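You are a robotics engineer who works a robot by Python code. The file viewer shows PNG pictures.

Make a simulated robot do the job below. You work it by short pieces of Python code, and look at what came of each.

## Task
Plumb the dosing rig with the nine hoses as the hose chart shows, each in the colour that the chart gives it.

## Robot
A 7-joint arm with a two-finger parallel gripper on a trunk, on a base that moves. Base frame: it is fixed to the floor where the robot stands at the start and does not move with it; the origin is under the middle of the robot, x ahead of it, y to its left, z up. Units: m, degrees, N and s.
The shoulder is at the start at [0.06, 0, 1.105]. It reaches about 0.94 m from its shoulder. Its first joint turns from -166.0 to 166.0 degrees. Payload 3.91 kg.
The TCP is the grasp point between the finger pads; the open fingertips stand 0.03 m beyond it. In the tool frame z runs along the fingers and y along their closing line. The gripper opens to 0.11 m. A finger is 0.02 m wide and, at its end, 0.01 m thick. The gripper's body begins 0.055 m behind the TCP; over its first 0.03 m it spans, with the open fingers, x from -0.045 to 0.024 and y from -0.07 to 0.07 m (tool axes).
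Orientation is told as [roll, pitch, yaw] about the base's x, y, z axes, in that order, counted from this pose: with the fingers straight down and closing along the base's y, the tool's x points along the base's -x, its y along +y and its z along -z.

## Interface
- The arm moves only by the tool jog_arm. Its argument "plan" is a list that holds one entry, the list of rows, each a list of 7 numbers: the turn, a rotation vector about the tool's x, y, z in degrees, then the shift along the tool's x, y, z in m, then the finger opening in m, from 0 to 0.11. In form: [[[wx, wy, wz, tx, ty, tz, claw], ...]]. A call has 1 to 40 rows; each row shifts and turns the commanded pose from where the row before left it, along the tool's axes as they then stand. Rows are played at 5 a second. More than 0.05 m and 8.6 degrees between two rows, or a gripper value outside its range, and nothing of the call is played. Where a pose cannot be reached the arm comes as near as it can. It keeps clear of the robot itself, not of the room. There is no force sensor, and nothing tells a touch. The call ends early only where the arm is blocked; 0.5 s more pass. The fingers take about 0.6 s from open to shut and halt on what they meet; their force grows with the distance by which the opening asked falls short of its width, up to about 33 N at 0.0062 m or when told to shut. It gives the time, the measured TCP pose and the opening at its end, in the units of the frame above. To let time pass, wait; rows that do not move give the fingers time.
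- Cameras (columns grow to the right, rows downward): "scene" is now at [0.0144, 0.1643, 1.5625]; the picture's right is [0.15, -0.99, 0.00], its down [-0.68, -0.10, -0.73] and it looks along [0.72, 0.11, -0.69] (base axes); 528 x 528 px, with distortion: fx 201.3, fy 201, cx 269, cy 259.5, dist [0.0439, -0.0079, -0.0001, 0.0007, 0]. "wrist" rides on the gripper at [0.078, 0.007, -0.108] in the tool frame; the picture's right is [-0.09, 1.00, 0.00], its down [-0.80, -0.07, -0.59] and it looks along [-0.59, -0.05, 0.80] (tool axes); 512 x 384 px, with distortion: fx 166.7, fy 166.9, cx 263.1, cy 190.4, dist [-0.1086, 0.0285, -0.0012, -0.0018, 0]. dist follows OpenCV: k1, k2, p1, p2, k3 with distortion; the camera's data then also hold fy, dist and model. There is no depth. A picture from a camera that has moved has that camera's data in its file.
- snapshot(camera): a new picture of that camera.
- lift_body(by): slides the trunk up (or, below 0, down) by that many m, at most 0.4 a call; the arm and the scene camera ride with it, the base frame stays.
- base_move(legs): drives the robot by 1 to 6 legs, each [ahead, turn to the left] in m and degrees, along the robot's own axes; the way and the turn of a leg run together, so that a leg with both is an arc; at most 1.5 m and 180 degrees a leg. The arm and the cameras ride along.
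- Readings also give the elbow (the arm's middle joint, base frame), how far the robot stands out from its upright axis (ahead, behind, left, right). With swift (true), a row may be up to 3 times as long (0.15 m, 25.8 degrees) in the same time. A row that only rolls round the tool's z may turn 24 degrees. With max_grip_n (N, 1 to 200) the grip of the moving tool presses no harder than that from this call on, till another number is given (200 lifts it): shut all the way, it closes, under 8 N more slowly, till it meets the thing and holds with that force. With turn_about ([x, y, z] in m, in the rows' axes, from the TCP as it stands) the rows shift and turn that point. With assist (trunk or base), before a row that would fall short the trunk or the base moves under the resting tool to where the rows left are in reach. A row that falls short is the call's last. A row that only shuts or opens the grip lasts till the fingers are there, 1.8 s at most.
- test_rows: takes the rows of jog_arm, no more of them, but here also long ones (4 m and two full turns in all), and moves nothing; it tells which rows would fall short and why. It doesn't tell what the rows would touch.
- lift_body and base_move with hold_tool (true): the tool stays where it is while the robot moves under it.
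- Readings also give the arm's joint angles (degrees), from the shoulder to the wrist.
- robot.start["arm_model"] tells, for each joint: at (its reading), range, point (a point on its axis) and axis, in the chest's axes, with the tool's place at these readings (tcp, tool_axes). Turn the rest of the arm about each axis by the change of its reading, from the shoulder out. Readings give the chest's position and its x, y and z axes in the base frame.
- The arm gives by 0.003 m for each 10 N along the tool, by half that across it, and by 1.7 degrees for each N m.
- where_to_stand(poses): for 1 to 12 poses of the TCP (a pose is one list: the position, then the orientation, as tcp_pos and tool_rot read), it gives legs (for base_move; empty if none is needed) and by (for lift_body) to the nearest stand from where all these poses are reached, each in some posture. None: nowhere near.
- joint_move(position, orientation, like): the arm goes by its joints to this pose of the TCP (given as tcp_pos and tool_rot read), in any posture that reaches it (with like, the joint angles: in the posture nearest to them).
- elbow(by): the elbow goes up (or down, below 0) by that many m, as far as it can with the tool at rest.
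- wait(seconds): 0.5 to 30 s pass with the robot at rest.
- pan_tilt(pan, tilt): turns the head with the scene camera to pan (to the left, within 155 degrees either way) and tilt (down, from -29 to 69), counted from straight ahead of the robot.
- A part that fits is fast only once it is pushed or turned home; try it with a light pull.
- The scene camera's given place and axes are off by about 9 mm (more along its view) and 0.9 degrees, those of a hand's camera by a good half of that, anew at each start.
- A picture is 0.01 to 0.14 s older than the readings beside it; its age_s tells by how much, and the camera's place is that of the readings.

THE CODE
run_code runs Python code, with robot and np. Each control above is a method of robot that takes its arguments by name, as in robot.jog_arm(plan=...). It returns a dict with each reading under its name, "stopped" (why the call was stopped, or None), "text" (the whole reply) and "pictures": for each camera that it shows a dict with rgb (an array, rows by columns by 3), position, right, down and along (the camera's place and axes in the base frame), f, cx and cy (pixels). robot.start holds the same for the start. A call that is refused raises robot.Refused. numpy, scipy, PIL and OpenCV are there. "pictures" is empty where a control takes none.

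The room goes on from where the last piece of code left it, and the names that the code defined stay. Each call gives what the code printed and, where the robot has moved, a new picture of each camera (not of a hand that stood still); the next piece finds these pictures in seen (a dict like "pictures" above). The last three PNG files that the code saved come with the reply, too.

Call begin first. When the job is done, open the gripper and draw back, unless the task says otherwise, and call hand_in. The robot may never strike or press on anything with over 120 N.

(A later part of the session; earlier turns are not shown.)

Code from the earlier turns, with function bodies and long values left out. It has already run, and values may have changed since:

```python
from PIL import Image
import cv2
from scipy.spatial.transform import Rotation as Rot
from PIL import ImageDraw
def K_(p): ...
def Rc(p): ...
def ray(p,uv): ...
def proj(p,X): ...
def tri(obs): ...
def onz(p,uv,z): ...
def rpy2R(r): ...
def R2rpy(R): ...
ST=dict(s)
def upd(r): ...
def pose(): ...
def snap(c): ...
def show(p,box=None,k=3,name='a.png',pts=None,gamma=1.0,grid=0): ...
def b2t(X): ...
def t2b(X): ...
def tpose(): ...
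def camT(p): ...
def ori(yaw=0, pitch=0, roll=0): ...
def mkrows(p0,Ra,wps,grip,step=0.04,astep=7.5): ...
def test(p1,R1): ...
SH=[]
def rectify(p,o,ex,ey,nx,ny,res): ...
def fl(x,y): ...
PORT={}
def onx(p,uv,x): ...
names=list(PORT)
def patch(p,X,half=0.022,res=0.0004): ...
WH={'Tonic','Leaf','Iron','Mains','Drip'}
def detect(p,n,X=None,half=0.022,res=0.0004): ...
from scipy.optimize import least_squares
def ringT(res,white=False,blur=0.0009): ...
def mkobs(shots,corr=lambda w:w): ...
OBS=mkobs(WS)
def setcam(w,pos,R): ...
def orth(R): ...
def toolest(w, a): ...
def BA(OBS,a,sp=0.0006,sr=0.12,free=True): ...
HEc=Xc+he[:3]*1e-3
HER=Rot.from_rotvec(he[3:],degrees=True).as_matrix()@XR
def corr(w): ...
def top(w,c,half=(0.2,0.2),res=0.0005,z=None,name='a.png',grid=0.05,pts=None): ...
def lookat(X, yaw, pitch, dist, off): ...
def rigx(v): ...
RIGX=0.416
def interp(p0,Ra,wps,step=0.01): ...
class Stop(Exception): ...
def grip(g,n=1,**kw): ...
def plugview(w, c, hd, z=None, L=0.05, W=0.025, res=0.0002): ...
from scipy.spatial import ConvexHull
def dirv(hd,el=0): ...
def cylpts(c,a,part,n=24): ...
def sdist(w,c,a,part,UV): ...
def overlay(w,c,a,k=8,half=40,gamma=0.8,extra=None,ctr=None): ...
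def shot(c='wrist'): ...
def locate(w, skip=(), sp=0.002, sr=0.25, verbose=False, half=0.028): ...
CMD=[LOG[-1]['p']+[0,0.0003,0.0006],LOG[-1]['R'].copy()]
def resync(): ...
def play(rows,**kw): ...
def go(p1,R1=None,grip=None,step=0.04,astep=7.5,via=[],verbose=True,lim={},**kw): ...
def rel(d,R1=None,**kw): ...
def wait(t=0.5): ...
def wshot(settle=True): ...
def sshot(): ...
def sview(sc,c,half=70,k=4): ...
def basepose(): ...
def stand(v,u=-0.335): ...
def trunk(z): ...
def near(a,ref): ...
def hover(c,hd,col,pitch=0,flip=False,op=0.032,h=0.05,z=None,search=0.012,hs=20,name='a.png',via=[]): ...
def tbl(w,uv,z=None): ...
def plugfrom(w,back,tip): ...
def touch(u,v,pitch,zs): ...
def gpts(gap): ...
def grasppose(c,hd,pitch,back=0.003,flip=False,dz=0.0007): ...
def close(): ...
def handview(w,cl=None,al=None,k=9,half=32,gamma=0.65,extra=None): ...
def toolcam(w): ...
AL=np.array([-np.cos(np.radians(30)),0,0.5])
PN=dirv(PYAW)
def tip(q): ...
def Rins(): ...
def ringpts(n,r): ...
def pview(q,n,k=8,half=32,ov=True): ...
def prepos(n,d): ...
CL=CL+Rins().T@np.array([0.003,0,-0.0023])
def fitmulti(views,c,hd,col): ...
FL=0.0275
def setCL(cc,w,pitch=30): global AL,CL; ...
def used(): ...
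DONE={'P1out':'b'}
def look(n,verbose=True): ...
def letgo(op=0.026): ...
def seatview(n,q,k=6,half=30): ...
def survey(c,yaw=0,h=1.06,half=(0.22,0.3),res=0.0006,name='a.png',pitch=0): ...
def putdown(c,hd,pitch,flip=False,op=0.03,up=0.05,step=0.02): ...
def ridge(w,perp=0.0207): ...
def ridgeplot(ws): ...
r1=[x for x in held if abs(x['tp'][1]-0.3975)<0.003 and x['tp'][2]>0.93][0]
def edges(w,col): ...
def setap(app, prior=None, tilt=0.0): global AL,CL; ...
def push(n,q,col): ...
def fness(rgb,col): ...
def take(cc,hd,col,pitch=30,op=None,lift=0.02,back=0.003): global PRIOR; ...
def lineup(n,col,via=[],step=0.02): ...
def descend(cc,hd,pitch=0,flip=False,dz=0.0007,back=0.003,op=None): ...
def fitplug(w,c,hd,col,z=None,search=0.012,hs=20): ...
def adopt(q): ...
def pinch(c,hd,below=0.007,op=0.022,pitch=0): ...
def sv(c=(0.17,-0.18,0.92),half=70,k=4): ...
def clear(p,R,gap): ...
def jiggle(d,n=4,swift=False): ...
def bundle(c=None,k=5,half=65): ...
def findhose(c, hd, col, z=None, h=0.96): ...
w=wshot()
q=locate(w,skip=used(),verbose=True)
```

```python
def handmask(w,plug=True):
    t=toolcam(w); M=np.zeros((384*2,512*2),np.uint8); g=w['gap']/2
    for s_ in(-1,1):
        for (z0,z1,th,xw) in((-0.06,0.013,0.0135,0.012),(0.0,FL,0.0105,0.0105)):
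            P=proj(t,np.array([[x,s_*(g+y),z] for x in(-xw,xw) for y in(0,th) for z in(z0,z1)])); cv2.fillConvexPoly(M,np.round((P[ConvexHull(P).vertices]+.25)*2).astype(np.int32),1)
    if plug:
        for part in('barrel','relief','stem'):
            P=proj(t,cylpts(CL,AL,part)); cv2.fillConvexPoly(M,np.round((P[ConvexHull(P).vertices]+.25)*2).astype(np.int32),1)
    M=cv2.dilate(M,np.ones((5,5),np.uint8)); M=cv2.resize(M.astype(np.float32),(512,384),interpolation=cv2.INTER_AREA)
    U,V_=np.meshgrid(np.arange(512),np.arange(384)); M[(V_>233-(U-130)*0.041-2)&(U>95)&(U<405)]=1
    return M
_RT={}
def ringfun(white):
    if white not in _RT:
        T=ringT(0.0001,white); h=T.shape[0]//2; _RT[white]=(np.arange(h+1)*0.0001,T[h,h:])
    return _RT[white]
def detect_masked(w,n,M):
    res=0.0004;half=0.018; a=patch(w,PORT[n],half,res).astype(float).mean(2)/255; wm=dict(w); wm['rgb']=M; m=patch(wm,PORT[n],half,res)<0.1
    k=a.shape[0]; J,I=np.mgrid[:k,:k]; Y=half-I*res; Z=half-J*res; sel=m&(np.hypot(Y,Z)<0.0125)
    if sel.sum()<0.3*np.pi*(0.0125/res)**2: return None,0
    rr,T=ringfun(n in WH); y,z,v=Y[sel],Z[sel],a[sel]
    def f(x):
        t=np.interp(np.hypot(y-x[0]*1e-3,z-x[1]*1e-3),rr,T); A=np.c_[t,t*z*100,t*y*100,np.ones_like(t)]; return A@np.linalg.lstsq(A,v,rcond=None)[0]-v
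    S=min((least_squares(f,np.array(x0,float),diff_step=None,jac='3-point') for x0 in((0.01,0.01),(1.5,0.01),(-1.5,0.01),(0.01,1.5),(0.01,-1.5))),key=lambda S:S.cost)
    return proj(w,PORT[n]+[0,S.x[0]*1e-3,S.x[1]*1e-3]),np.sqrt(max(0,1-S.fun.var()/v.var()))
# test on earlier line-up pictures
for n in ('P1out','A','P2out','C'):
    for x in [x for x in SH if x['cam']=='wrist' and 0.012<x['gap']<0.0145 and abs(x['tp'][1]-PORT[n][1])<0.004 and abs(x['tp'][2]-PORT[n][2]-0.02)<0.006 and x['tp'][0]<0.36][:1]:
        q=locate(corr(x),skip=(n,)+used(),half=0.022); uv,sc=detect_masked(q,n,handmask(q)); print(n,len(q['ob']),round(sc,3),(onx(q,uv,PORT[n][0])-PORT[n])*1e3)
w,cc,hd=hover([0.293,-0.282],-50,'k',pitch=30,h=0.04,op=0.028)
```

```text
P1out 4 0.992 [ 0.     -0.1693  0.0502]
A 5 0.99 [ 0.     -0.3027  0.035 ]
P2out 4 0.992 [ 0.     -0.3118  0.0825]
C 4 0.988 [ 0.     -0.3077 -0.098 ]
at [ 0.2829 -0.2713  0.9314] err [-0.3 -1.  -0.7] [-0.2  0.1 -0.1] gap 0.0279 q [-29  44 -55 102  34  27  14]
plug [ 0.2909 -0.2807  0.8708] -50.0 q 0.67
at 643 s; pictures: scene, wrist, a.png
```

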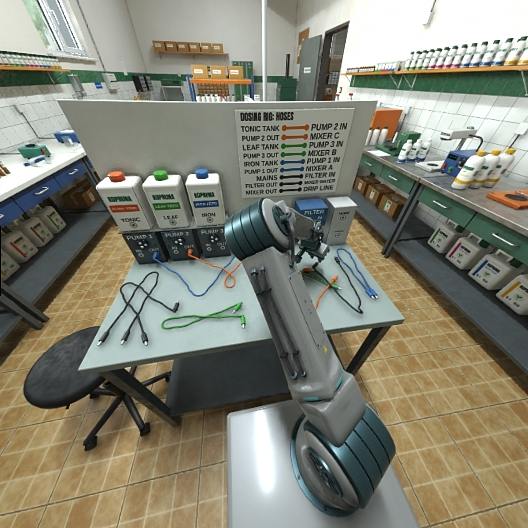

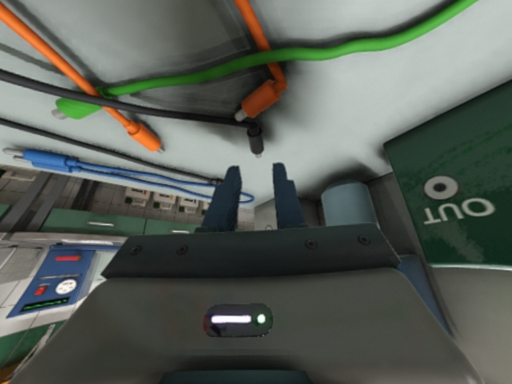

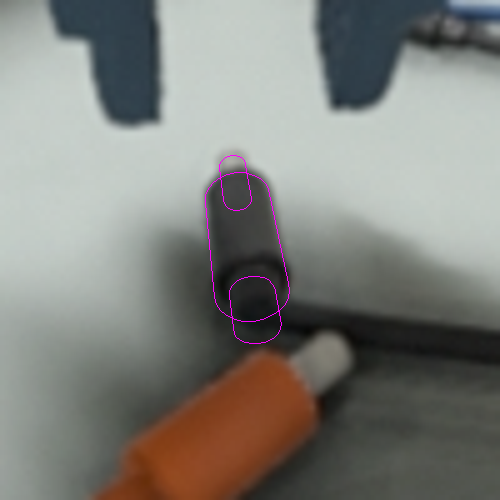

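```python
def locate(w,skip=(),sp=0.002,sr=0.25,verbose=False,half=0.028,target=None):
    ob=[]; M=handmask(w,plug=target is not None)
    for n in names:
        if n in skip and n!=target: continue
        uv=proj(w,PORT[n]); d=PORT[n]-w['position']; dist=np.linalg.norm(d)
        if not(12<uv[0]<500 and 10<uv[1]<226) or dist>0.45 or d[0]/dist<0.36: continue
        if n==target:
            if n in skip: continue
            uv2,sc=detect_masked(w,n,M)
            if sc>0.95: ob.append((n,uv2+proj(w,PORT[n]+[0,0.00027,0])-uv))
            continue
        uv2,sc,a=detect(w,n,half=half)
        if sc>(0.8 if n in WH else 0.94): ob.append((n,uv2))
    P=[PORT[n] for n,_ in ob];U=[u for _,u in ob];sg=[0.08 if n!=target else 0.12 for n,_ in ob]
    for n,(X,T) in LM.items():
        uv=proj(w,X); d=X-w['position']; dist=np.linalg.norm(d)
        if not(20<uv[0]<492 and 15<uv[1]<222) or dist>0.4 or d[0]/dist<0.45: continue
        uv2,sc=detect_lm(w,n,M)
        if sc>0.92: ob.append((n,uv2));P.append(X);U.append(uv2);sg.append(0.2)
    if not ob: return None
    P=np.array(P);U=np.array(U);sg=np.array(sg)[:,None]
    def mk(x):
        p=w['p']+x[:3]*1e-3;R=Rot.from_rotvec(x[3:],degrees=True).as_matrix()@w['R']; q=setcam(w,p+R@HEc,R@HER);q['p']=p;q['R']=R;return q
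    S=least_squares(lambda x:np.r_[((proj(mk(x),P)-U)/sg).ravel(),x[:3]*1e-3/sp,x[3:]/sr],np.zeros(6),loss='soft_l1',f_scale=2)
    q=mk(S.x); q['ob']=dict(ob); q['res']=proj(q,P)-U; q['dx']=S.x
    if verbose: print('located on',[n for n,_ in ob],'dx',np.round(S.x,2),'rms',q['res'].std().round(3))
    return q
LM={}
def detect_lm(w,n,M):
    X,T=LM[n]; res=0.0005; mg=10; ny,nx=T.shape; o=X+[0,((nx-1)/2+mg)*res,((ny-1)/2+mg)*res]
    wm=dict(w);wm['rgb']=M
    if rectify(wm,o,[0,-1,0],[0,0,-1],nx+2*mg,ny+2*mg,res)[mg-3:-mg+3,mg-3:-mg+3].max()>0.3: return None,0
    g=rectify(w,o,[0,-1,0],[0,0,-1],nx+2*mg,ny+2*mg,res).astype(np.float32).mean(2); m=cv2.matchTemplate(g,T,cv2.TM_CCOEFF_NORMED)
    j,i=np.unravel_index(m.argmax(),m.shape); sc=m[j,i]
    if not(0<j<m.shape[0]-1 and 0<i<m.shape[1]-1): return None,0
    di=.5*(m[j,i-1]-m[j,i+1])/(m[j,i-1]-2*sc+m[j,i+1]); dj=.5*(m[j-1,i]-m[j+1,i])/(m[j-1,i]-2*sc+m[j+1,i])
    return proj(w,X+[0,-(i+di-mg)*res,-(j+dj-mg)*res]),float(sc)
def look(n,verbose=True):
    w=wshot(); close_=RIGX-tip(w)[0]<0.014; q=locate(w,skip=used()+((n,) if close_ else ()),half=0.022,target=n)
    if q is None: q=w; q['ob']={}
    e=(tip(q)-PORT[n])*1e3; lag=(q['p']-CMD[0])*1e3; rot=Rot.from_matrix(q['R']@CMD[1].T).as_rotvec(degrees=True)
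    q['e']=e;q['lag']=lag
    if verbose: print('tip-port',np.round(e,1),'lag',np.round(lag,1),'rot',np.round(rot,1),'read',np.round((w['tp']-CMD[0])*1e3,1),list(q['ob']),'gap',ST['finger_gap'])
    return q
cc=cc+0.0015*dirv(hd); w2=take(cc,hd,'k')
go(*prepos('Mout',0.025),via=[(np.array([0.30,-0.24,0.96]),ori(-20,30))],step=0.02,astep=5); q=look('Mout')
ridgeplot([w2,q]).save('a.png'); print(edges(q,'k'))
Image.fromarray(np.hstack([pview(q,'Mout',k=6),handview(q,k=6,gamma=0.45)])).save('c.png')
```

```text
at [ 0.283  -0.2723  0.8915] err [ 0.3 -1.3  1.3] [-0.1  0.1  0. ] gap 0.0279 q [-26  46 -50 104  36  22  13]
touch lag 1.3
gap 0.0138
ring,front -1.7499999999999876 None prior 13.2
along 14.1 perp 20.4
at [ 0.3524 -0.1767  0.9539] err [-0.5 -0.1 -0.3] [-0.3  0.1  0.3] gap 0.0137 q [ -6  34 -19  95  34  26 -34]
tip-port [-25.3  -1.1  -0.7] lag [-0.3 -0.9 -0.6] rot [-0.3  0.1  0. ] read [-0.5 -0.1 -0.2] ['B', 'Drip', 'Mout', 'W'] gap 0.0137
(np.float64(-1.7499999999999876), None)
at 650 s; pictures: scene, wrist, b.png, a.png, c.png
```

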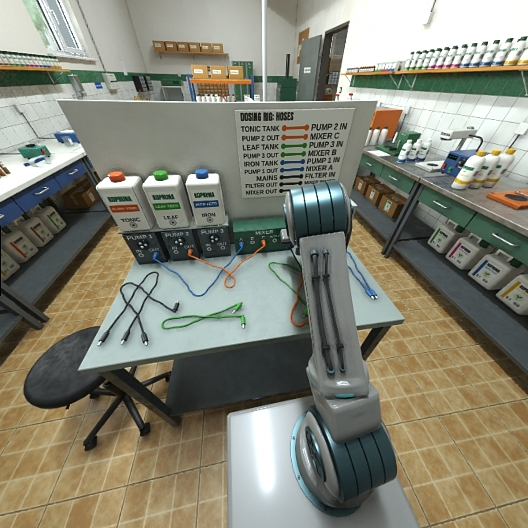

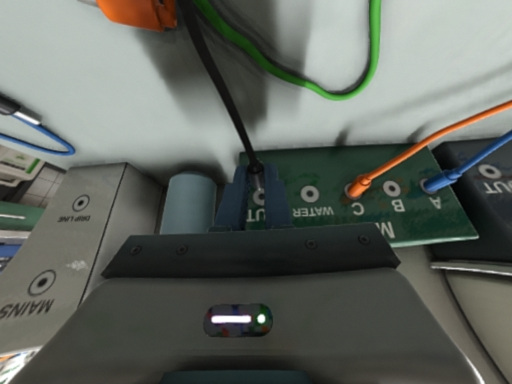

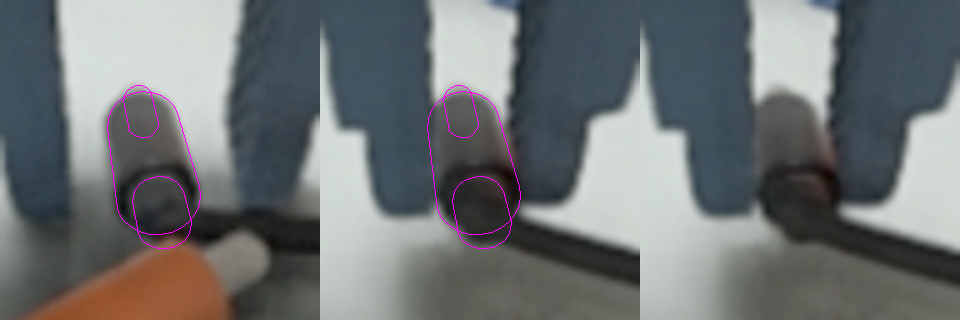

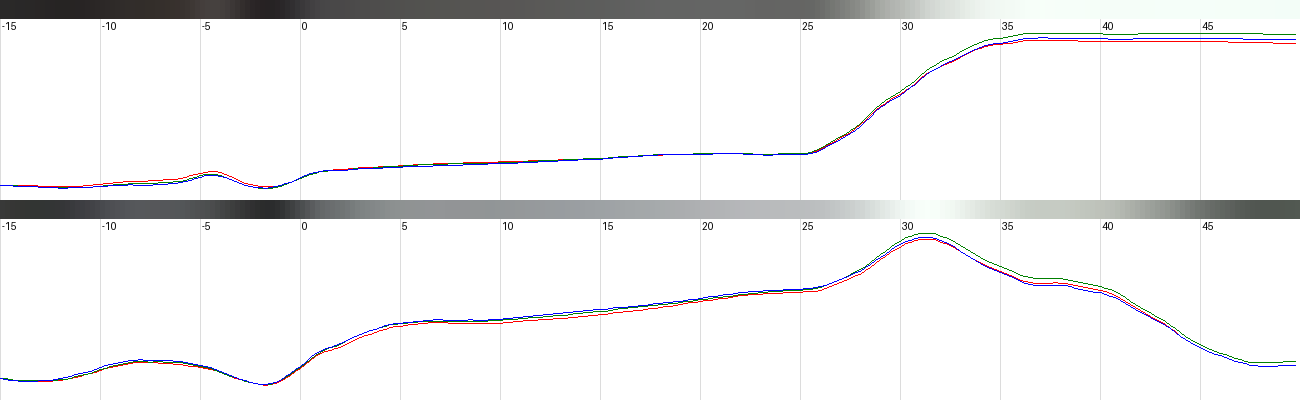

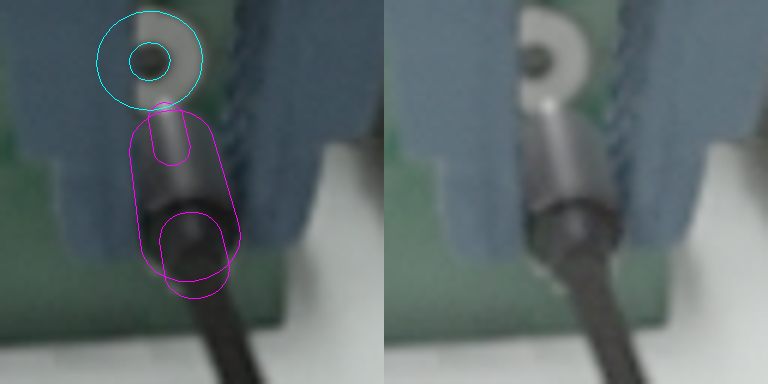

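```python
q=lineup('Mout','k'); ok,q=push('Mout',q,'k')
if ok:
    letgo(); go([0.29,-0.3,1.03],ori(0,12),grip=0.11); w=wshot(); top(w,(0.29,-0.29),(0.13,0.2),0.0005,name='b.png')
```

```text
at [ 0.3525 -0.1768  0.954 ] err [-0.4 -0.2 -0.2] [-0.3  0.1  0.2] gap 0.0137 q [ -6  34 -19  95  34  26 -34]
tip-port [-25.3  -1.1  -0.7] lag [-0.3 -0.9 -0.6] rot [-0.3  0.1  0. ] read [-0.4 -0.2 -0.2] ['B', 'Drip', 'Mout', 'W'] gap 0.0137
ring,front -1.7499999999999876 None
along 14.1 perp 20.4
tip-port [-4.4  0.3 -0.2] lag [ 0.6  0.3 -0.2] rot [-0.3  0.1  0.1] read [ 0.5 -0.3 -0.1] ['B', 'Drip', 'W'] gap 0.0137
bottomed at 12.8
depth/lag -1.6/-0.2 0.2/-0.4 1.8/-0.8 3.1/-1.5 3.9/-2.6 6.3/-2.3 7.2/-3.3 7.9/-4.5 8.6/-5.8 12.4/-4.1 12.8/-4.8 12.8/-5.9 rings 3 gap 0.0137
pull test held: True (moved 0.0 lag 1.3 ) seat offset [ 0.84  0.09 -0.31]
gap 0.0258
at [ 0.2911 -0.3002  1.0304] err [ 1.1 -0.2  0.4] [-0.2  0.1 -0.1] gap 0.1102 q [  2  32 -28  82  22  59 -34]
at 672 s; pictures: scene, wrist, c.png, a.png, b.png
```

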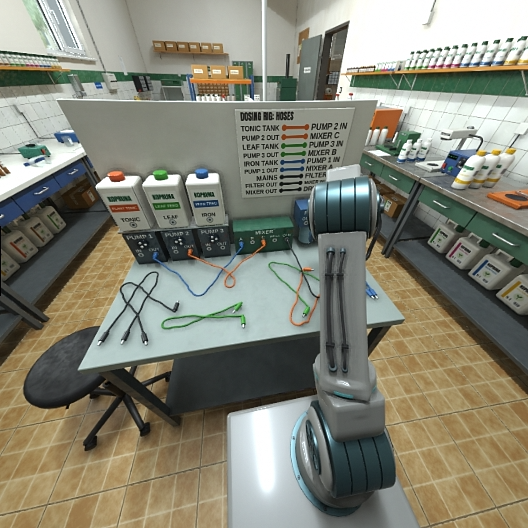

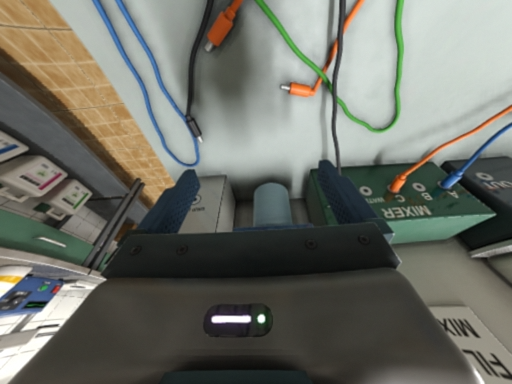

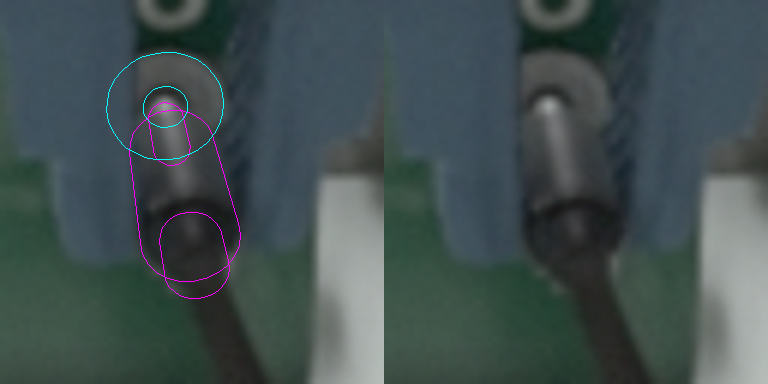

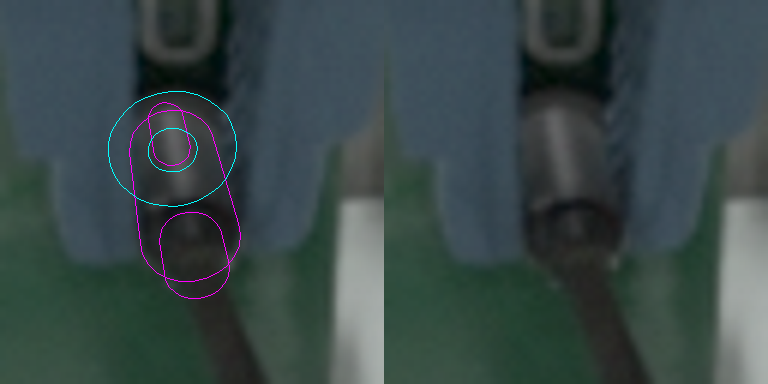

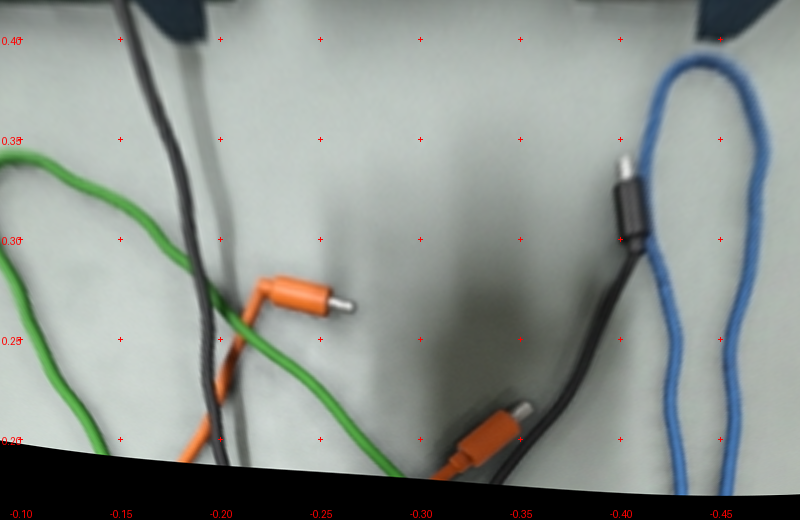

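```python
c2,h2=findhose([0.255,-0.392],-20,'k')
w=pinch(c2,h2,op=0.02); rel([0,0,0.012],verbose=False); rel([0.0,0.05,0],step=0.01,verbose=False); rel([0,0,-0.01],verbose=False); grip(0.024); rel([0,0,0.06],verbose=False)
go([0.31,-0.35,0.98],ori(0,12),grip=0.08); w=wshot(); top(w,(0.3,-0.35),(0.1,0.13),0.0005,name='b.png')
```

```text
hose [ 0.2557 -0.3901  0.8678] -20.0
at [ 0.2558 -0.391   0.8913] err [ 0.1 -0.9 -0.5] [-0.2  0.3  0.3] gap 0.0196 q [ 10  48 -30  78  26  60 -24]
gap 0.005
gap 0.0242
at [ 0.3099 -0.3515  0.9801] err [-0.1 -1.5  0.1] [-0.2  0.1  0.3] gap 0.0805 q [  9  40 -25  76  26  58 -39]
at 683 s; pictures: scene, wrist, a.png, b.png
```

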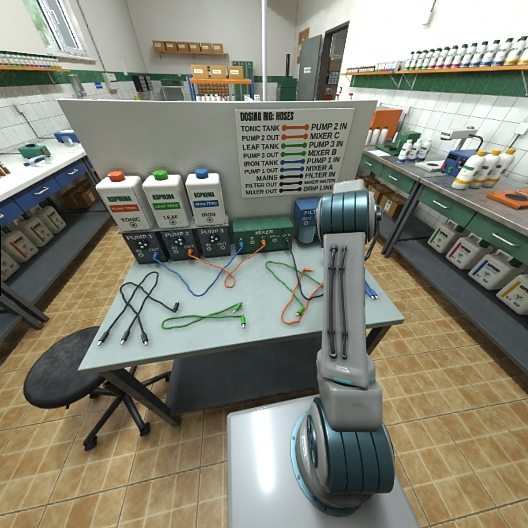

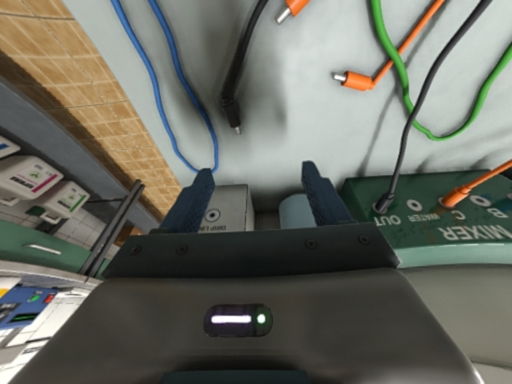

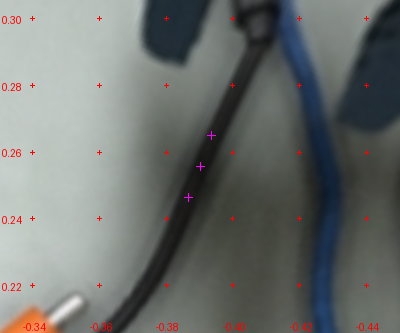

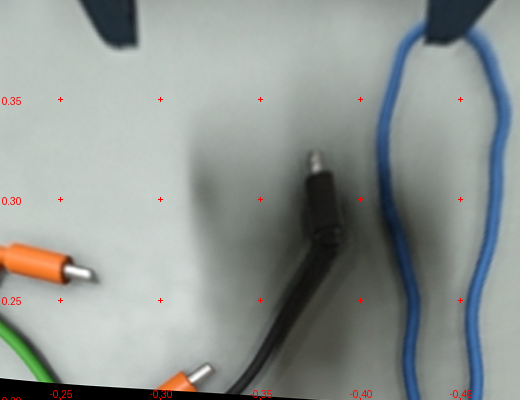

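```python
RV=[]
for P,R_ in (([0.33,-0.36,1.06],ori(0,35)),([0.35,-0.43,1.05],ori(0,35)),([0.35,-0.29,1.05],ori(0,35)),([0.33,-0.2,1.05],ori(0,35)),([0.33,-0.38,1.0],ori(0,40)),([0.28,-0.30,1.03],ori(0,45))):
    go(P,R_,grip=0.11,verbose=False,astep=5); RV.append(wshot())
def front(w,vc,zc,hv,hz,res=0.0005,name=None):
    im=Image.fromarray(rectify(w,[rigx(vc),vc+hv,zc+hz],[0,-1,0],[0,0,-1],int(2*hv/res),int(2*hz/res),res)); d=ImageDraw.Draw(im)
    for v in np.arange(np.ceil((vc-hv)/.05),(vc+hv)/.05)*.05: d.text(((vc+hv-v)/res-12,im.height-12),f'{v:.2f}',fill='red'); d.line([(vc+hv-v)/res,0,(vc+hv-v)/res,8],fill='red')
    for z in np.arange(np.ceil((zc-hz)/.05),(zc+hz)/.05)*.05: d.text((10,(zc+hz-z)/res-5),f'{z:.2f}',fill='red'); d.line([0,(zc+hz-z)/res,8,(zc+hz-z)/res],fill='red')
    return im
OB2=[o for o in mkobs(RV) if o[1] not in DONE]; print([(o[0],o[1]) for o in OB2])
he2,PP2,DD2=BA([o for o in OBS if o[1]!='Leaf']+OB2,0.25)
for n in PP2: print(n,np.round((PP2[n]-PORT[n])*1e3,2),end='; ')
front(RV[5],-0.27,0.98,0.25,0.11).save('a.png')
```

```text
[(278, 'Drip'), (278, 'Fin'), (278, 'Mains'), (278, 'W'), (279, 'Drip'), (279, 'Fout'), (279, 'Mains'), (279, 'W'), (280, 'B'), (280, 'Drip'), (280, 'Fin'), (280, 'Fout'), (280, 'W'), (281, 'B'), (281, 'Drip'), (281, 'Fout'), (281, 'P3out'), (281, 'Mains'), (281, 'W'), (282, 'Drip'), (282, 'Fin'), (282, 'W'), (283, 'B'), (283, 'Drip'), (283, 'Fin'), (283, 'Fout'), (283, 'W')]
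a 0.25 cost 30.357521414030273 px rms 0.032372973247672514 he [-1.5838  4.667   4.423  -0.322  -0.0726 -0.7342] +- [0.8047 0.7283 0.8959 0.0566 0.1193 0.0501] D std [0.3499 0.5354 0.5847 0.0436 0.0331 0.0841]
A [ 0.31  0.41 -0.54]; B [ 0.33  0.39 -0.58]; C [ 0.41  0.34 -0.66]; Drip [ 0.3   0.61 -0.74]; Fin [ 0.57  0.02 -0.88]; Fout [ 0.58  0.03 -0.82]; Iron [ 0.34  0.36 -0.42]; Mains [ 0.86  0.22 -1.06]; Mout [ 0.5   0.2  -0.76]; P1in [ 0.18  0.42 -0.25]; P1out [ 0.2   0.43 -0.3 ]; P2in [ 0.22  0.43 -0.35]; P2out [ 0.22  0.43 -0.38]; P3in [ 0.25  0.43 -0.44]; P3out [ 0.26  0.43 -0.48]; Tonic [ 0.35  0.35 -0.29]; W [ 0.54  0.24 -0.78];
at 695 s; pictures: scene, wrist, a.png
```

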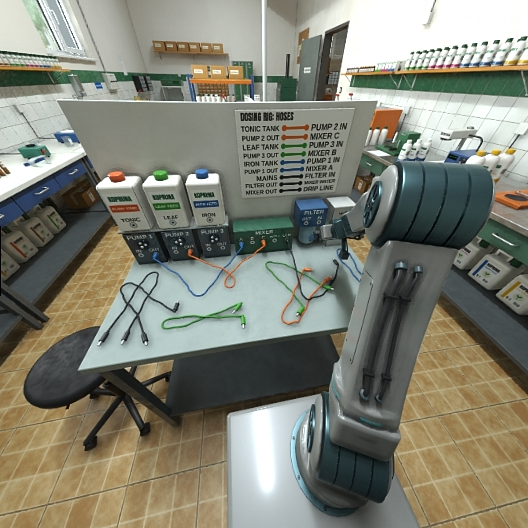

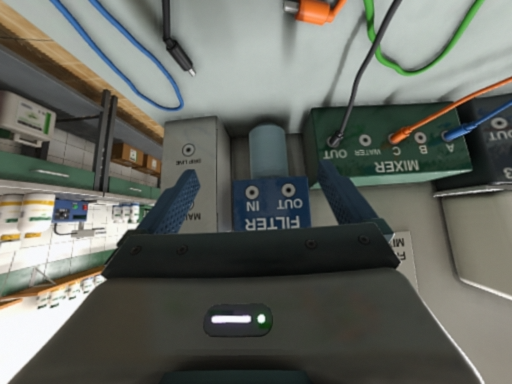

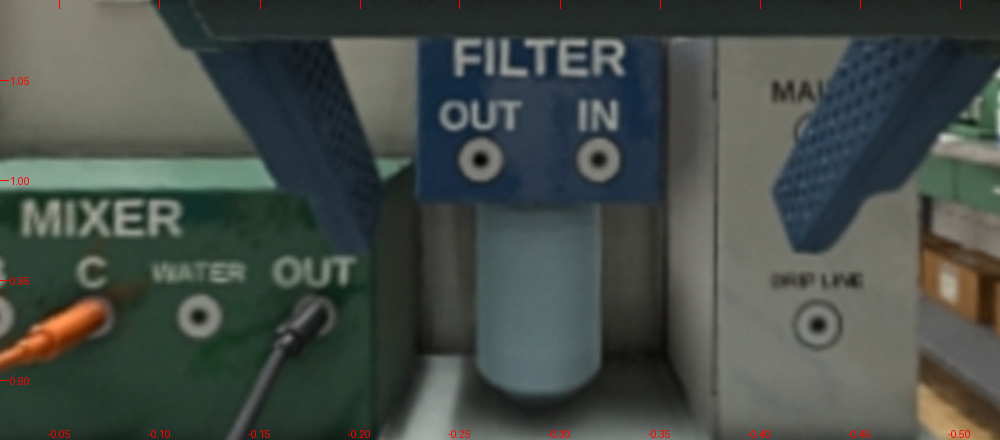

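```python
def addlm(n,v,z,wv,hz,views):
    X=np.array([rigx(v)+(0.0008 if v<-0.3 else 0),v,z]); res=0.0005; nx=int(wv/res)//2*2+1; ny=int(hz/res)//2*2+1; o=X+[0,(nx-1)/2*res,(ny-1)/2*res]; best=None
    for q in views:
        wm=dict(q);wm['rgb']=handmask(q,False); uv=proj(q,X)
        if not(25<uv[0]<487 and 15<uv[1]<222) or rectify(wm,o,[0,-1,0],[0,0,-1],nx,ny,res).max()>0.1: continue
        d=X-q['position']; sc=d[0]/np.linalg.norm(d)**2
        if best is None or sc>best[0]: best=(sc,rectify(q,o,[0,-1,0],[0,0,-1],nx,ny,res).astype(np.float32).mean(2))
    if best: LM[n]=(X,best[1])
    else: print('no view of',n)
RQ=[locate(w,skip=used()) for w in RV]
for a in (('mOUT',-0.177,0.956,0.046,0.017),('WATER',-0.12,0.954,0.05,0.014),('MIXER',-0.071,0.981,0.086,0.022),('fOUT',-0.26,1.033,0.046,0.019),('fIN',-0.319,1.033,0.028,0.019),('FILTER',-0.29,1.061,0.09,0.022),('MAINS',-0.43,1.046,0.052,0.016),('DRIP',-0.43,0.950,0.052,0.013)): addlm(*a,RQ)
for w in RV[:3]: locate(w,skip=used(),verbose=True)
w,cc,hd=hover([0.30,-0.38],8,'k',pitch=30,h=0.04,op=0.026); take(cc+0.001*dirv(hd),hd,'k')
q=lineup('Drip','k',via=[(np.array([0.30,-0.40,0.95]),ori(0,30))])
```

```text
no view of FILTER
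located on ['Drip', 'Fin', 'Mains', 'W', 'mOUT', 'MIXER', 'fIN'] dx [-1.1   0.76  1.4  -0.09 -0.   -0.1 ] rms 0.106
located on ['Drip', 'Fout', 'Mains', 'W', 'mOUT', 'fOUT', 'MAINS', 'DRIP'] dx [-0.92  0.4   0.31  0.01 -0.13  0.02] rms 0.092
located on ['B', 'Drip', 'Fin', 'Fout', 'W', 'mOUT', 'MIXER', 'fOUT', 'fIN', 'DRIP'] dx [-0.6   0.73  0.79 -0.08 -0.01 -0.1 ] rms 0.041
at [ 0.2858 -0.3824  0.9321] err [ 0.9 -0.3  0. ] [ 0.  -0.1 -0.2] gap 0.0265 q [ 27  36  -8  94  45  34 -73]
plug [ 0.295  -0.3795  0.8708] 7.9 q 0.75
at [ 0.2821 -0.3808  0.8915] err [0.1 0.6 1.3] [ 0.  -0.1  0.1] gap 0.0265 q [ 28  39  -6  96  49  30 -79]
touch lag 1.1
gap 0.0132
ring,front -2.249999999999988 None prior 13.9
along 14.2 perp 20.6
at [ 0.3544 -0.4302  0.9495] err [-0.3 -0.8  0.3] [-0.1 -0.2 -0.1] gap 0.0135 q [ 23  46 -16  73  41  42 -56]
tip-port [-25.5  -0.8   0.7] lag [-0.6 -0.5  0.6] rot [-0.1 -0.2 -0.2] read [ 0.3 -0.5 -0.1] ['Drip', 'mOUT'] gap 0.0135
ring,front -2.249999999999988 None
along 14.2 perp 20.6
tip-port [-3.4  1.6 -1.8] lag [ 1.7  1.3 -1.7] rot [-0.   0.   0.1] read [ 1.8  1.6 -1.5] [] gap 0.0135
tip-port [-4.3 -0.5  0.5] lag [ 0.8  0.4 -0.6] rot [-0.  -0.   0.1] read [ 0.9  0.5 -0.4] [] gap 0.0135
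at 706 s; pictures: scene, wrist, a.png, b.png, c.png
```

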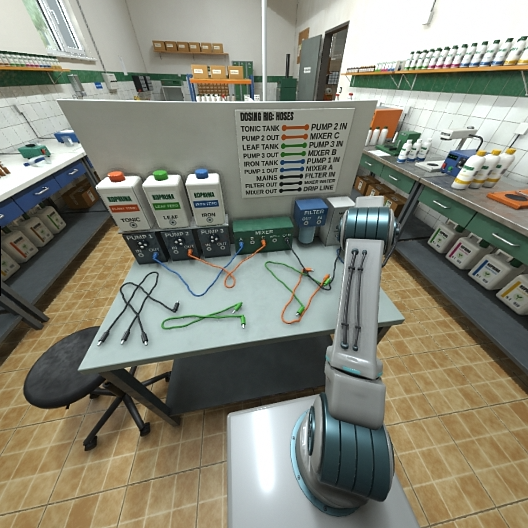

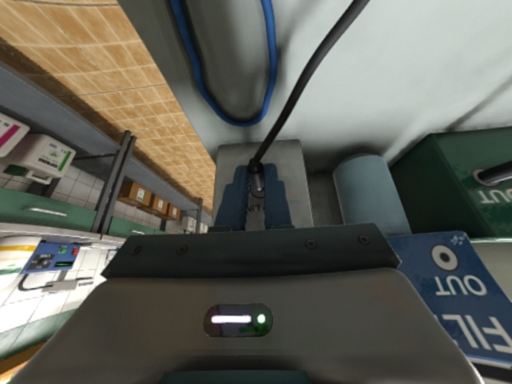

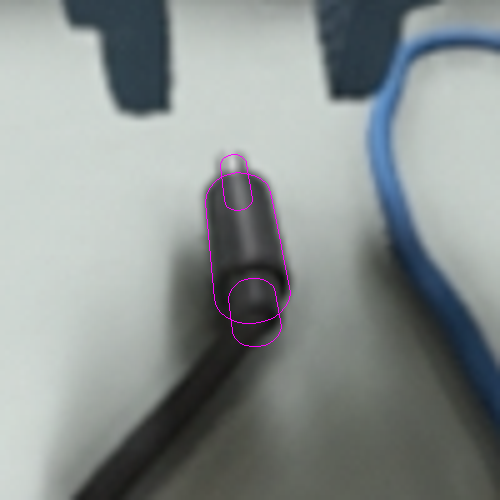

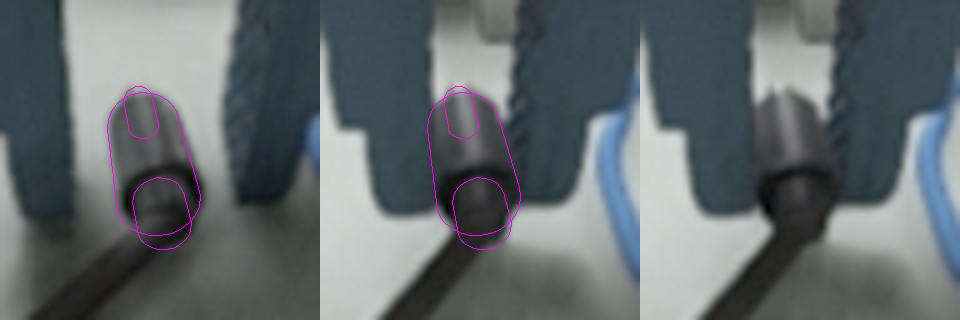

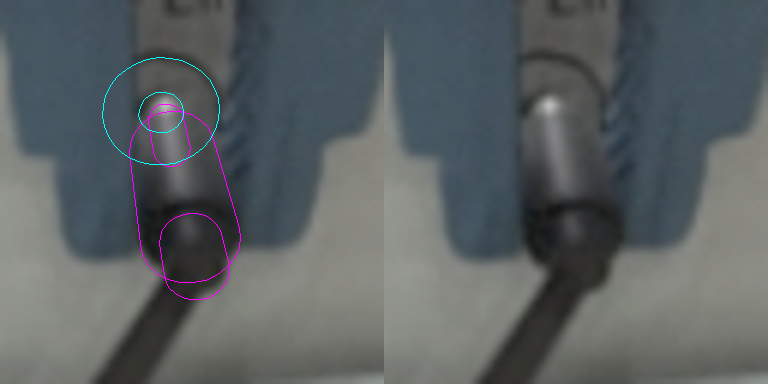

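```python
BODY=np.array([(124,230),(380,219),(398,232),(404,262),(480,384),(0,384),(0,378),(96,276),(112,238)],np.int32)
_hm=handmask
def handmask(w,plug=True):
    M=_hm(w,plug); cv2.fillPoly(M,[BODY],1.0); return M
def locate(w,skip=(),sp=0.002,sr=0.25,verbose=False,half=0.028,target=None):
    ob=[]; M=handmask(w,plug=target is not None); wm=dict(w); wm['rgb']=M
    for n in names:
        if n in skip: continue
        d=PORT[n]-w['position']; dist=np.linalg.norm(d)
        if dist>0.45 or d[0]/dist<0.36 or d@w['along']<0.3*dist: continue
        uv=proj(w,PORT[n])
        if not(12<uv[0]<500 and 10<uv[1]<372): continue
        if n==target:
            uv2,sc=detect_masked(w,n,M)
            if sc>0.95: ob.append((n,uv2+proj(w,PORT[n]+[0,0.00027,0])-uv))
            continue
        if patch(wm,PORT[n],0.011,0.002).mean()>0.1: continue
        uv2,sc,a=detect(w,n,half=half)
        if sc>(0.8 if n in WH else 0.94): ob.append((n,uv2))
    P=[PORT[n] for n,_ in ob];U=[u for _,u in ob];sg=[0.08 if n!=target else 0.12 for n,_ in ob]
    for n,(X,T) in LM.items():
        d=X-w['position']; dist=np.linalg.norm(d)
        if dist>0.4 or d[0]/dist<0.42 or d@w['along']<0.3*dist: continue
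        uv=proj(w,X)
        if not(20<uv[0]<492 and 15<uv[1]<365): continue
        uv2,sc=detect_lm(w,n,M)
        if sc>0.9: ob.append((n,uv2));P.append(X);U.append(uv2);sg.append(0.25)
    if not ob: return None
    P=np.array(P);U=np.array(U);sg=np.array(sg)[:,None]
    p0,R0_=w['p'],w['R']
    if 'cmd' in w and np.linalg.norm(w['cmd'][0]-p0)<0.012:   # the commanded yaw and roll are steadier than the readings
        rv=Rot.from_matrix(w['cmd'][1]@R0_.T).as_rotvec(); R0_=Rot.from_rotvec(rv*[0.5,0,0.5]).as_matrix()@R0_
    def mk(x):
        p=p0+x[:3]*1e-3;R=Rot.from_rotvec(x[3:],degrees=True).as_matrix()@R0_; q=setcam(w,p+R@HEc,R@HER);q['p']=p;q['R']=R;return q
    S=least_squares(lambda x:np.r_[((proj(mk(x),P)-U)/sg).ravel(),x[:3]*1e-3/sp,x[3:]/sr],np.zeros(6),loss='soft_l1',f_scale=2)
    q=mk(S.x); q['ob']=dict(ob); q['res']=proj(q,P)-U; q['dx']=S.x
    if verbose: print('located on',[n for n,_ in ob],'dx',np.round(S.x,2),'rms',q['res'].std().round(3))
    return q
# narrow label pieces that show between the fingers
addlm('DRIPm',-0.4315,0.950,0.009,0.013,RQ)
rel(-PN*0.017,verbose=False); q=look('Drip'); q=look('Drip',False)
rel(np.array([-0.005,0,0])-q['e']*1e-3,verbose=False,step=0.01); q=look('Drip')
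Image.fromarray(np.hstack([pview(q,'Drip',k=6),pview(q,'Drip',k=6,ov=False)])).save('c.png')
```

```text
tip-port [-22.2  -0.2   1.7] lag [-0.2  0.8  0.4] rot [-0.1 -0.2 -0. ] read [ 0.5  1.1 -1.1] ['Drip', 'Fout', 'mOUT'] gap 0.0135
tip-port [-4.1  0.6 -1.4] lag [ 0.7  1.4 -0.9] rot [0.  0.1 0. ] read [ 0.5  0.4 -1.5] ['Fout', 'fOUT'] gap 0.0135
at 709 s; pictures: scene, wrist, c.png
```

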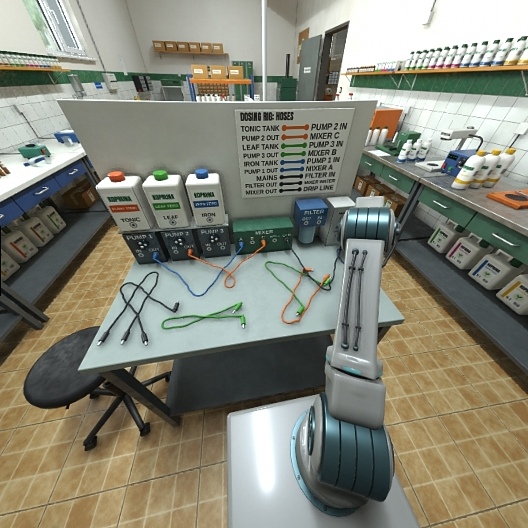

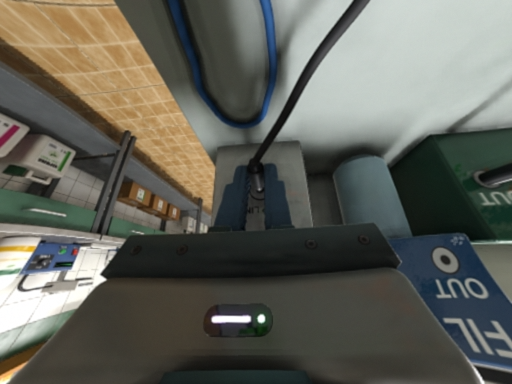

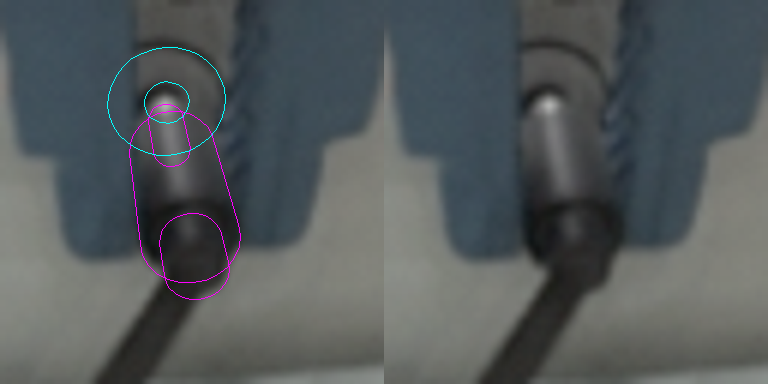

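```python
rel([0,0,0.0009],verbose=False); q=look('Drip'); ok,q=push('Drip',q,'k')
if ok:
    letgo(); go([0.33,-0.37,1.0],ori(-35,25),grip=0.08); w=wshot(); q=locate(w,skip=used(),verbose=True) or w
    a=seatview('Drip',q); go([0.33,-0.24,1.0],ori(35,25),grip=0.08); w=wshot(); q=locate(w,skip=used(),verbose=True) or w
    Image.fromarray(np.hstack([a,seatview('Mout',q)])).save('b.png')
```

```text
tip-port [-3.9  0.3 -0.5] lag [ 0.9  1.1 -0.9] rot [0. 0. 0.] read [ 1.3  0.7 -1.2] ['Fout', 'fOUT'] gap 0.0135
bottomed at 12.5
depth/lag -2.4/-0.4 -0.8/-0.9 1.9/-0.2 2.4/-1.6 3.9/-2.1 5.9/-2.0 6.8/-3.1 7.5/-4.4 10.3/-3.6 12.0/-4.0 12.2/-4.9 12.5/-5.7 rings 0 gap 0.0134
pull test held: True (moved -0.03 lag 1.1 ) seat offset [ 0.33  1.14 -0.72]
gap 0.0254
at [ 0.3308 -0.3688  0.9989] err [ 0.8  1.2 -1.1] [-0.2  0.   0.2] gap 0.08 q [ -3  41 -40  81  30  43  -6]
located on ['Fout'] dx [-0.25  0.49 -0.54 -0.02  0.01  0.02] rms 0.001
at [ 0.33   -0.2395  0.9993] err [ 0.   0.5 -0.7] [-0.2  0.1 -0.1] gap 0.08 q [ 12  34 -10  84  33  52 -72]
located on ['W', 'mOUT'] dx [-0.45  0.22  0.13  0.06  0.    0.02] rms 0.028
at 733 s; pictures: scene, wrist, a.png, b.png
```

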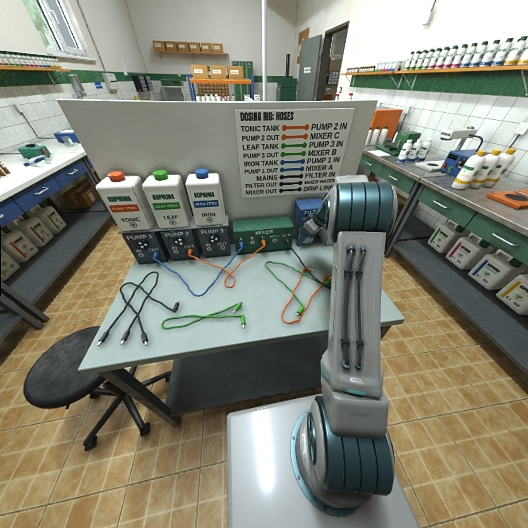

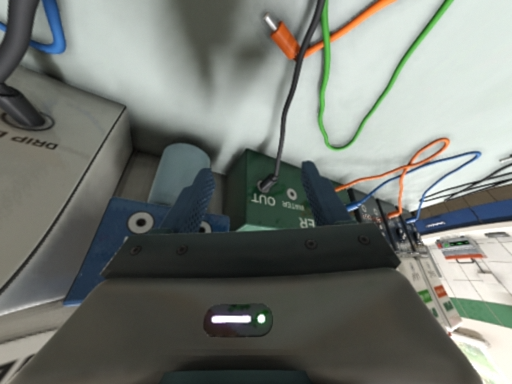

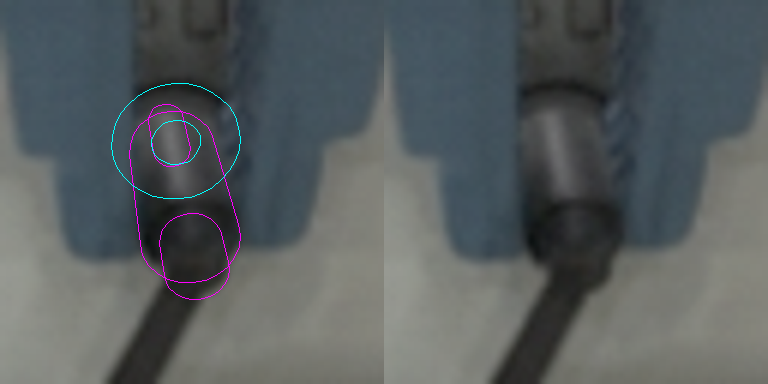

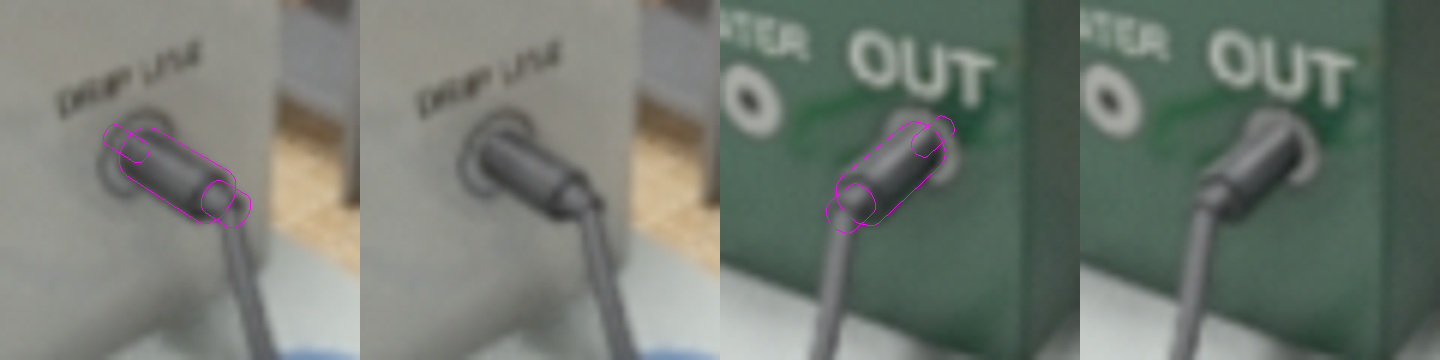

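```python
go([0.2,-0.1,1.06],ori(0,10),verbose=False)
w=survey((0.12,0.12),h=1.02,half=(0.14,0.23),res=0.0005)
```

```text
at 738 s; pictures: scene, wrist, a.png
```

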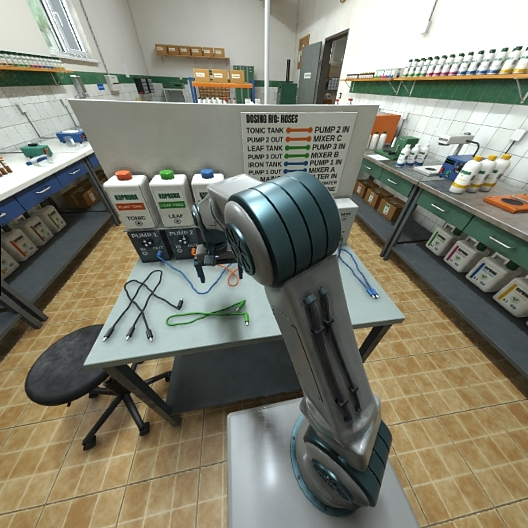

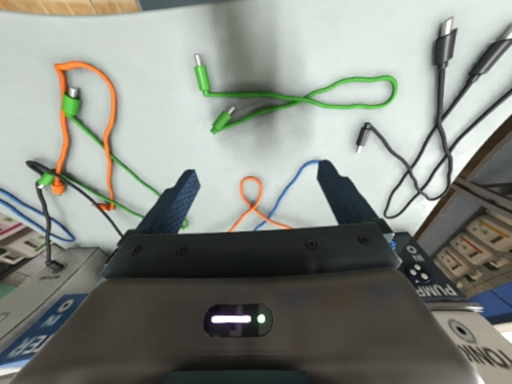

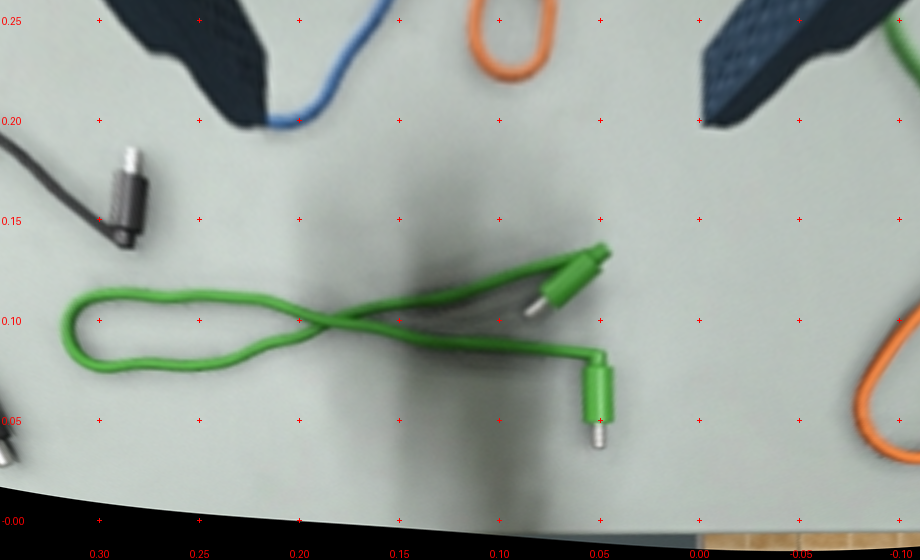

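```python
w,cc,hd=hover([0.064,0.0505],180,'g',pitch=0,flip=True,h=0.05,op=0.028,name=None)
descend(cc,hd,0,flip=True); close(); rel([0,0,0.015],verbose=False)
putdown([0.075,0.01],270,0,flip=True,step=0.01)
w,cc,hd=hover([0.075,0.01],-90,'g',pitch=30,h=0.04,op=0.028,via=[(np.array([0.08,0.02,0.98]),ori(0,10)),(np.array([0.08,0.02,0.98]),ori(-90,30))])
```

```text
at [0.0673 0.0503 0.9415] err [ 0.3 -0.2 -0.5] [-0.1  0.  -0. ] gap 0.028 q [-39  14 -19 124   8  43  15]
plug [0.0661 0.0523 0.8708] 182.1 q 0.76
at [0.0677 0.0523 0.8911] err [-1.3 -0.2 -0.9] [-0.2 -0.  -0.2] gap 0.028 q [-38  20 -19 126  12  35   9]
gap 0.0135
at [0.0732 0.013  0.8922] err [-1.8  0.  -1.1] [-0.2  0.1  0.1] gap 0.0135 q [-16  19   0 127   1  34 -74]
gap 0.0294
at [0.0732 0.0248 0.9318] err [-1.8 -0.5 -0.3] [-0.1 -0.   0.2] gap 0.0276 q [-53  24 -27 118 -18  56 130]
plug [0.0667 0.0034 0.8708] -97.4 q 0.83
at 755 s; pictures: scene, wrist, a.png
```

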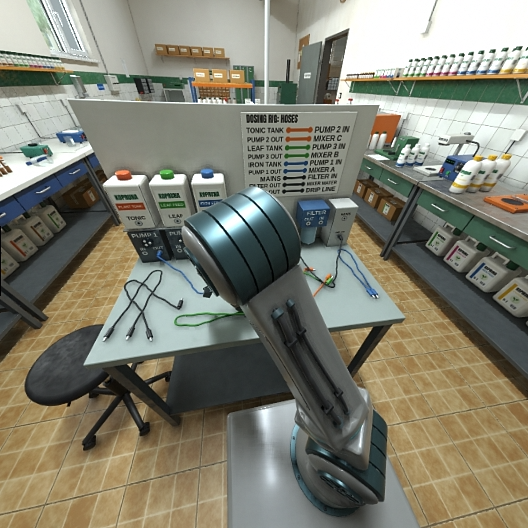

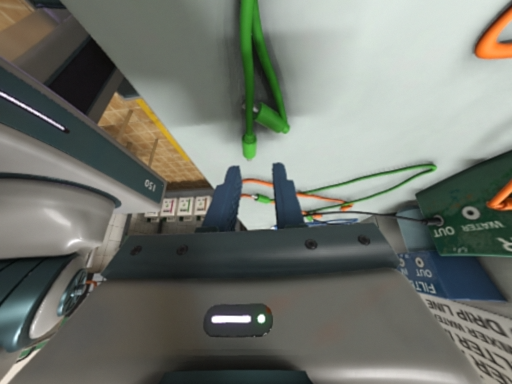

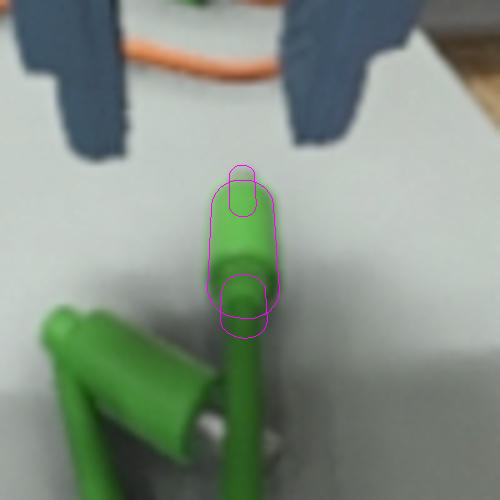

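```python
w2=take(cc,hd,'g'); ridgeplot([r1,w2]).save('a.png')
```

```text
at [0.067  0.0167 0.8911] err [-1.5 -0.7  0.9] [-0.2  0.   0.4] gap 0.0275 q [-51  30 -27 119 -14  52 134]
touch lag 0.9
gap 0.0135
ring,front -1.7499999999999876 35.25000000000004 prior 13.0
along 14.0 perp 20.3
at 759 s; pictures: scene, wrist, b.png, a.png
```

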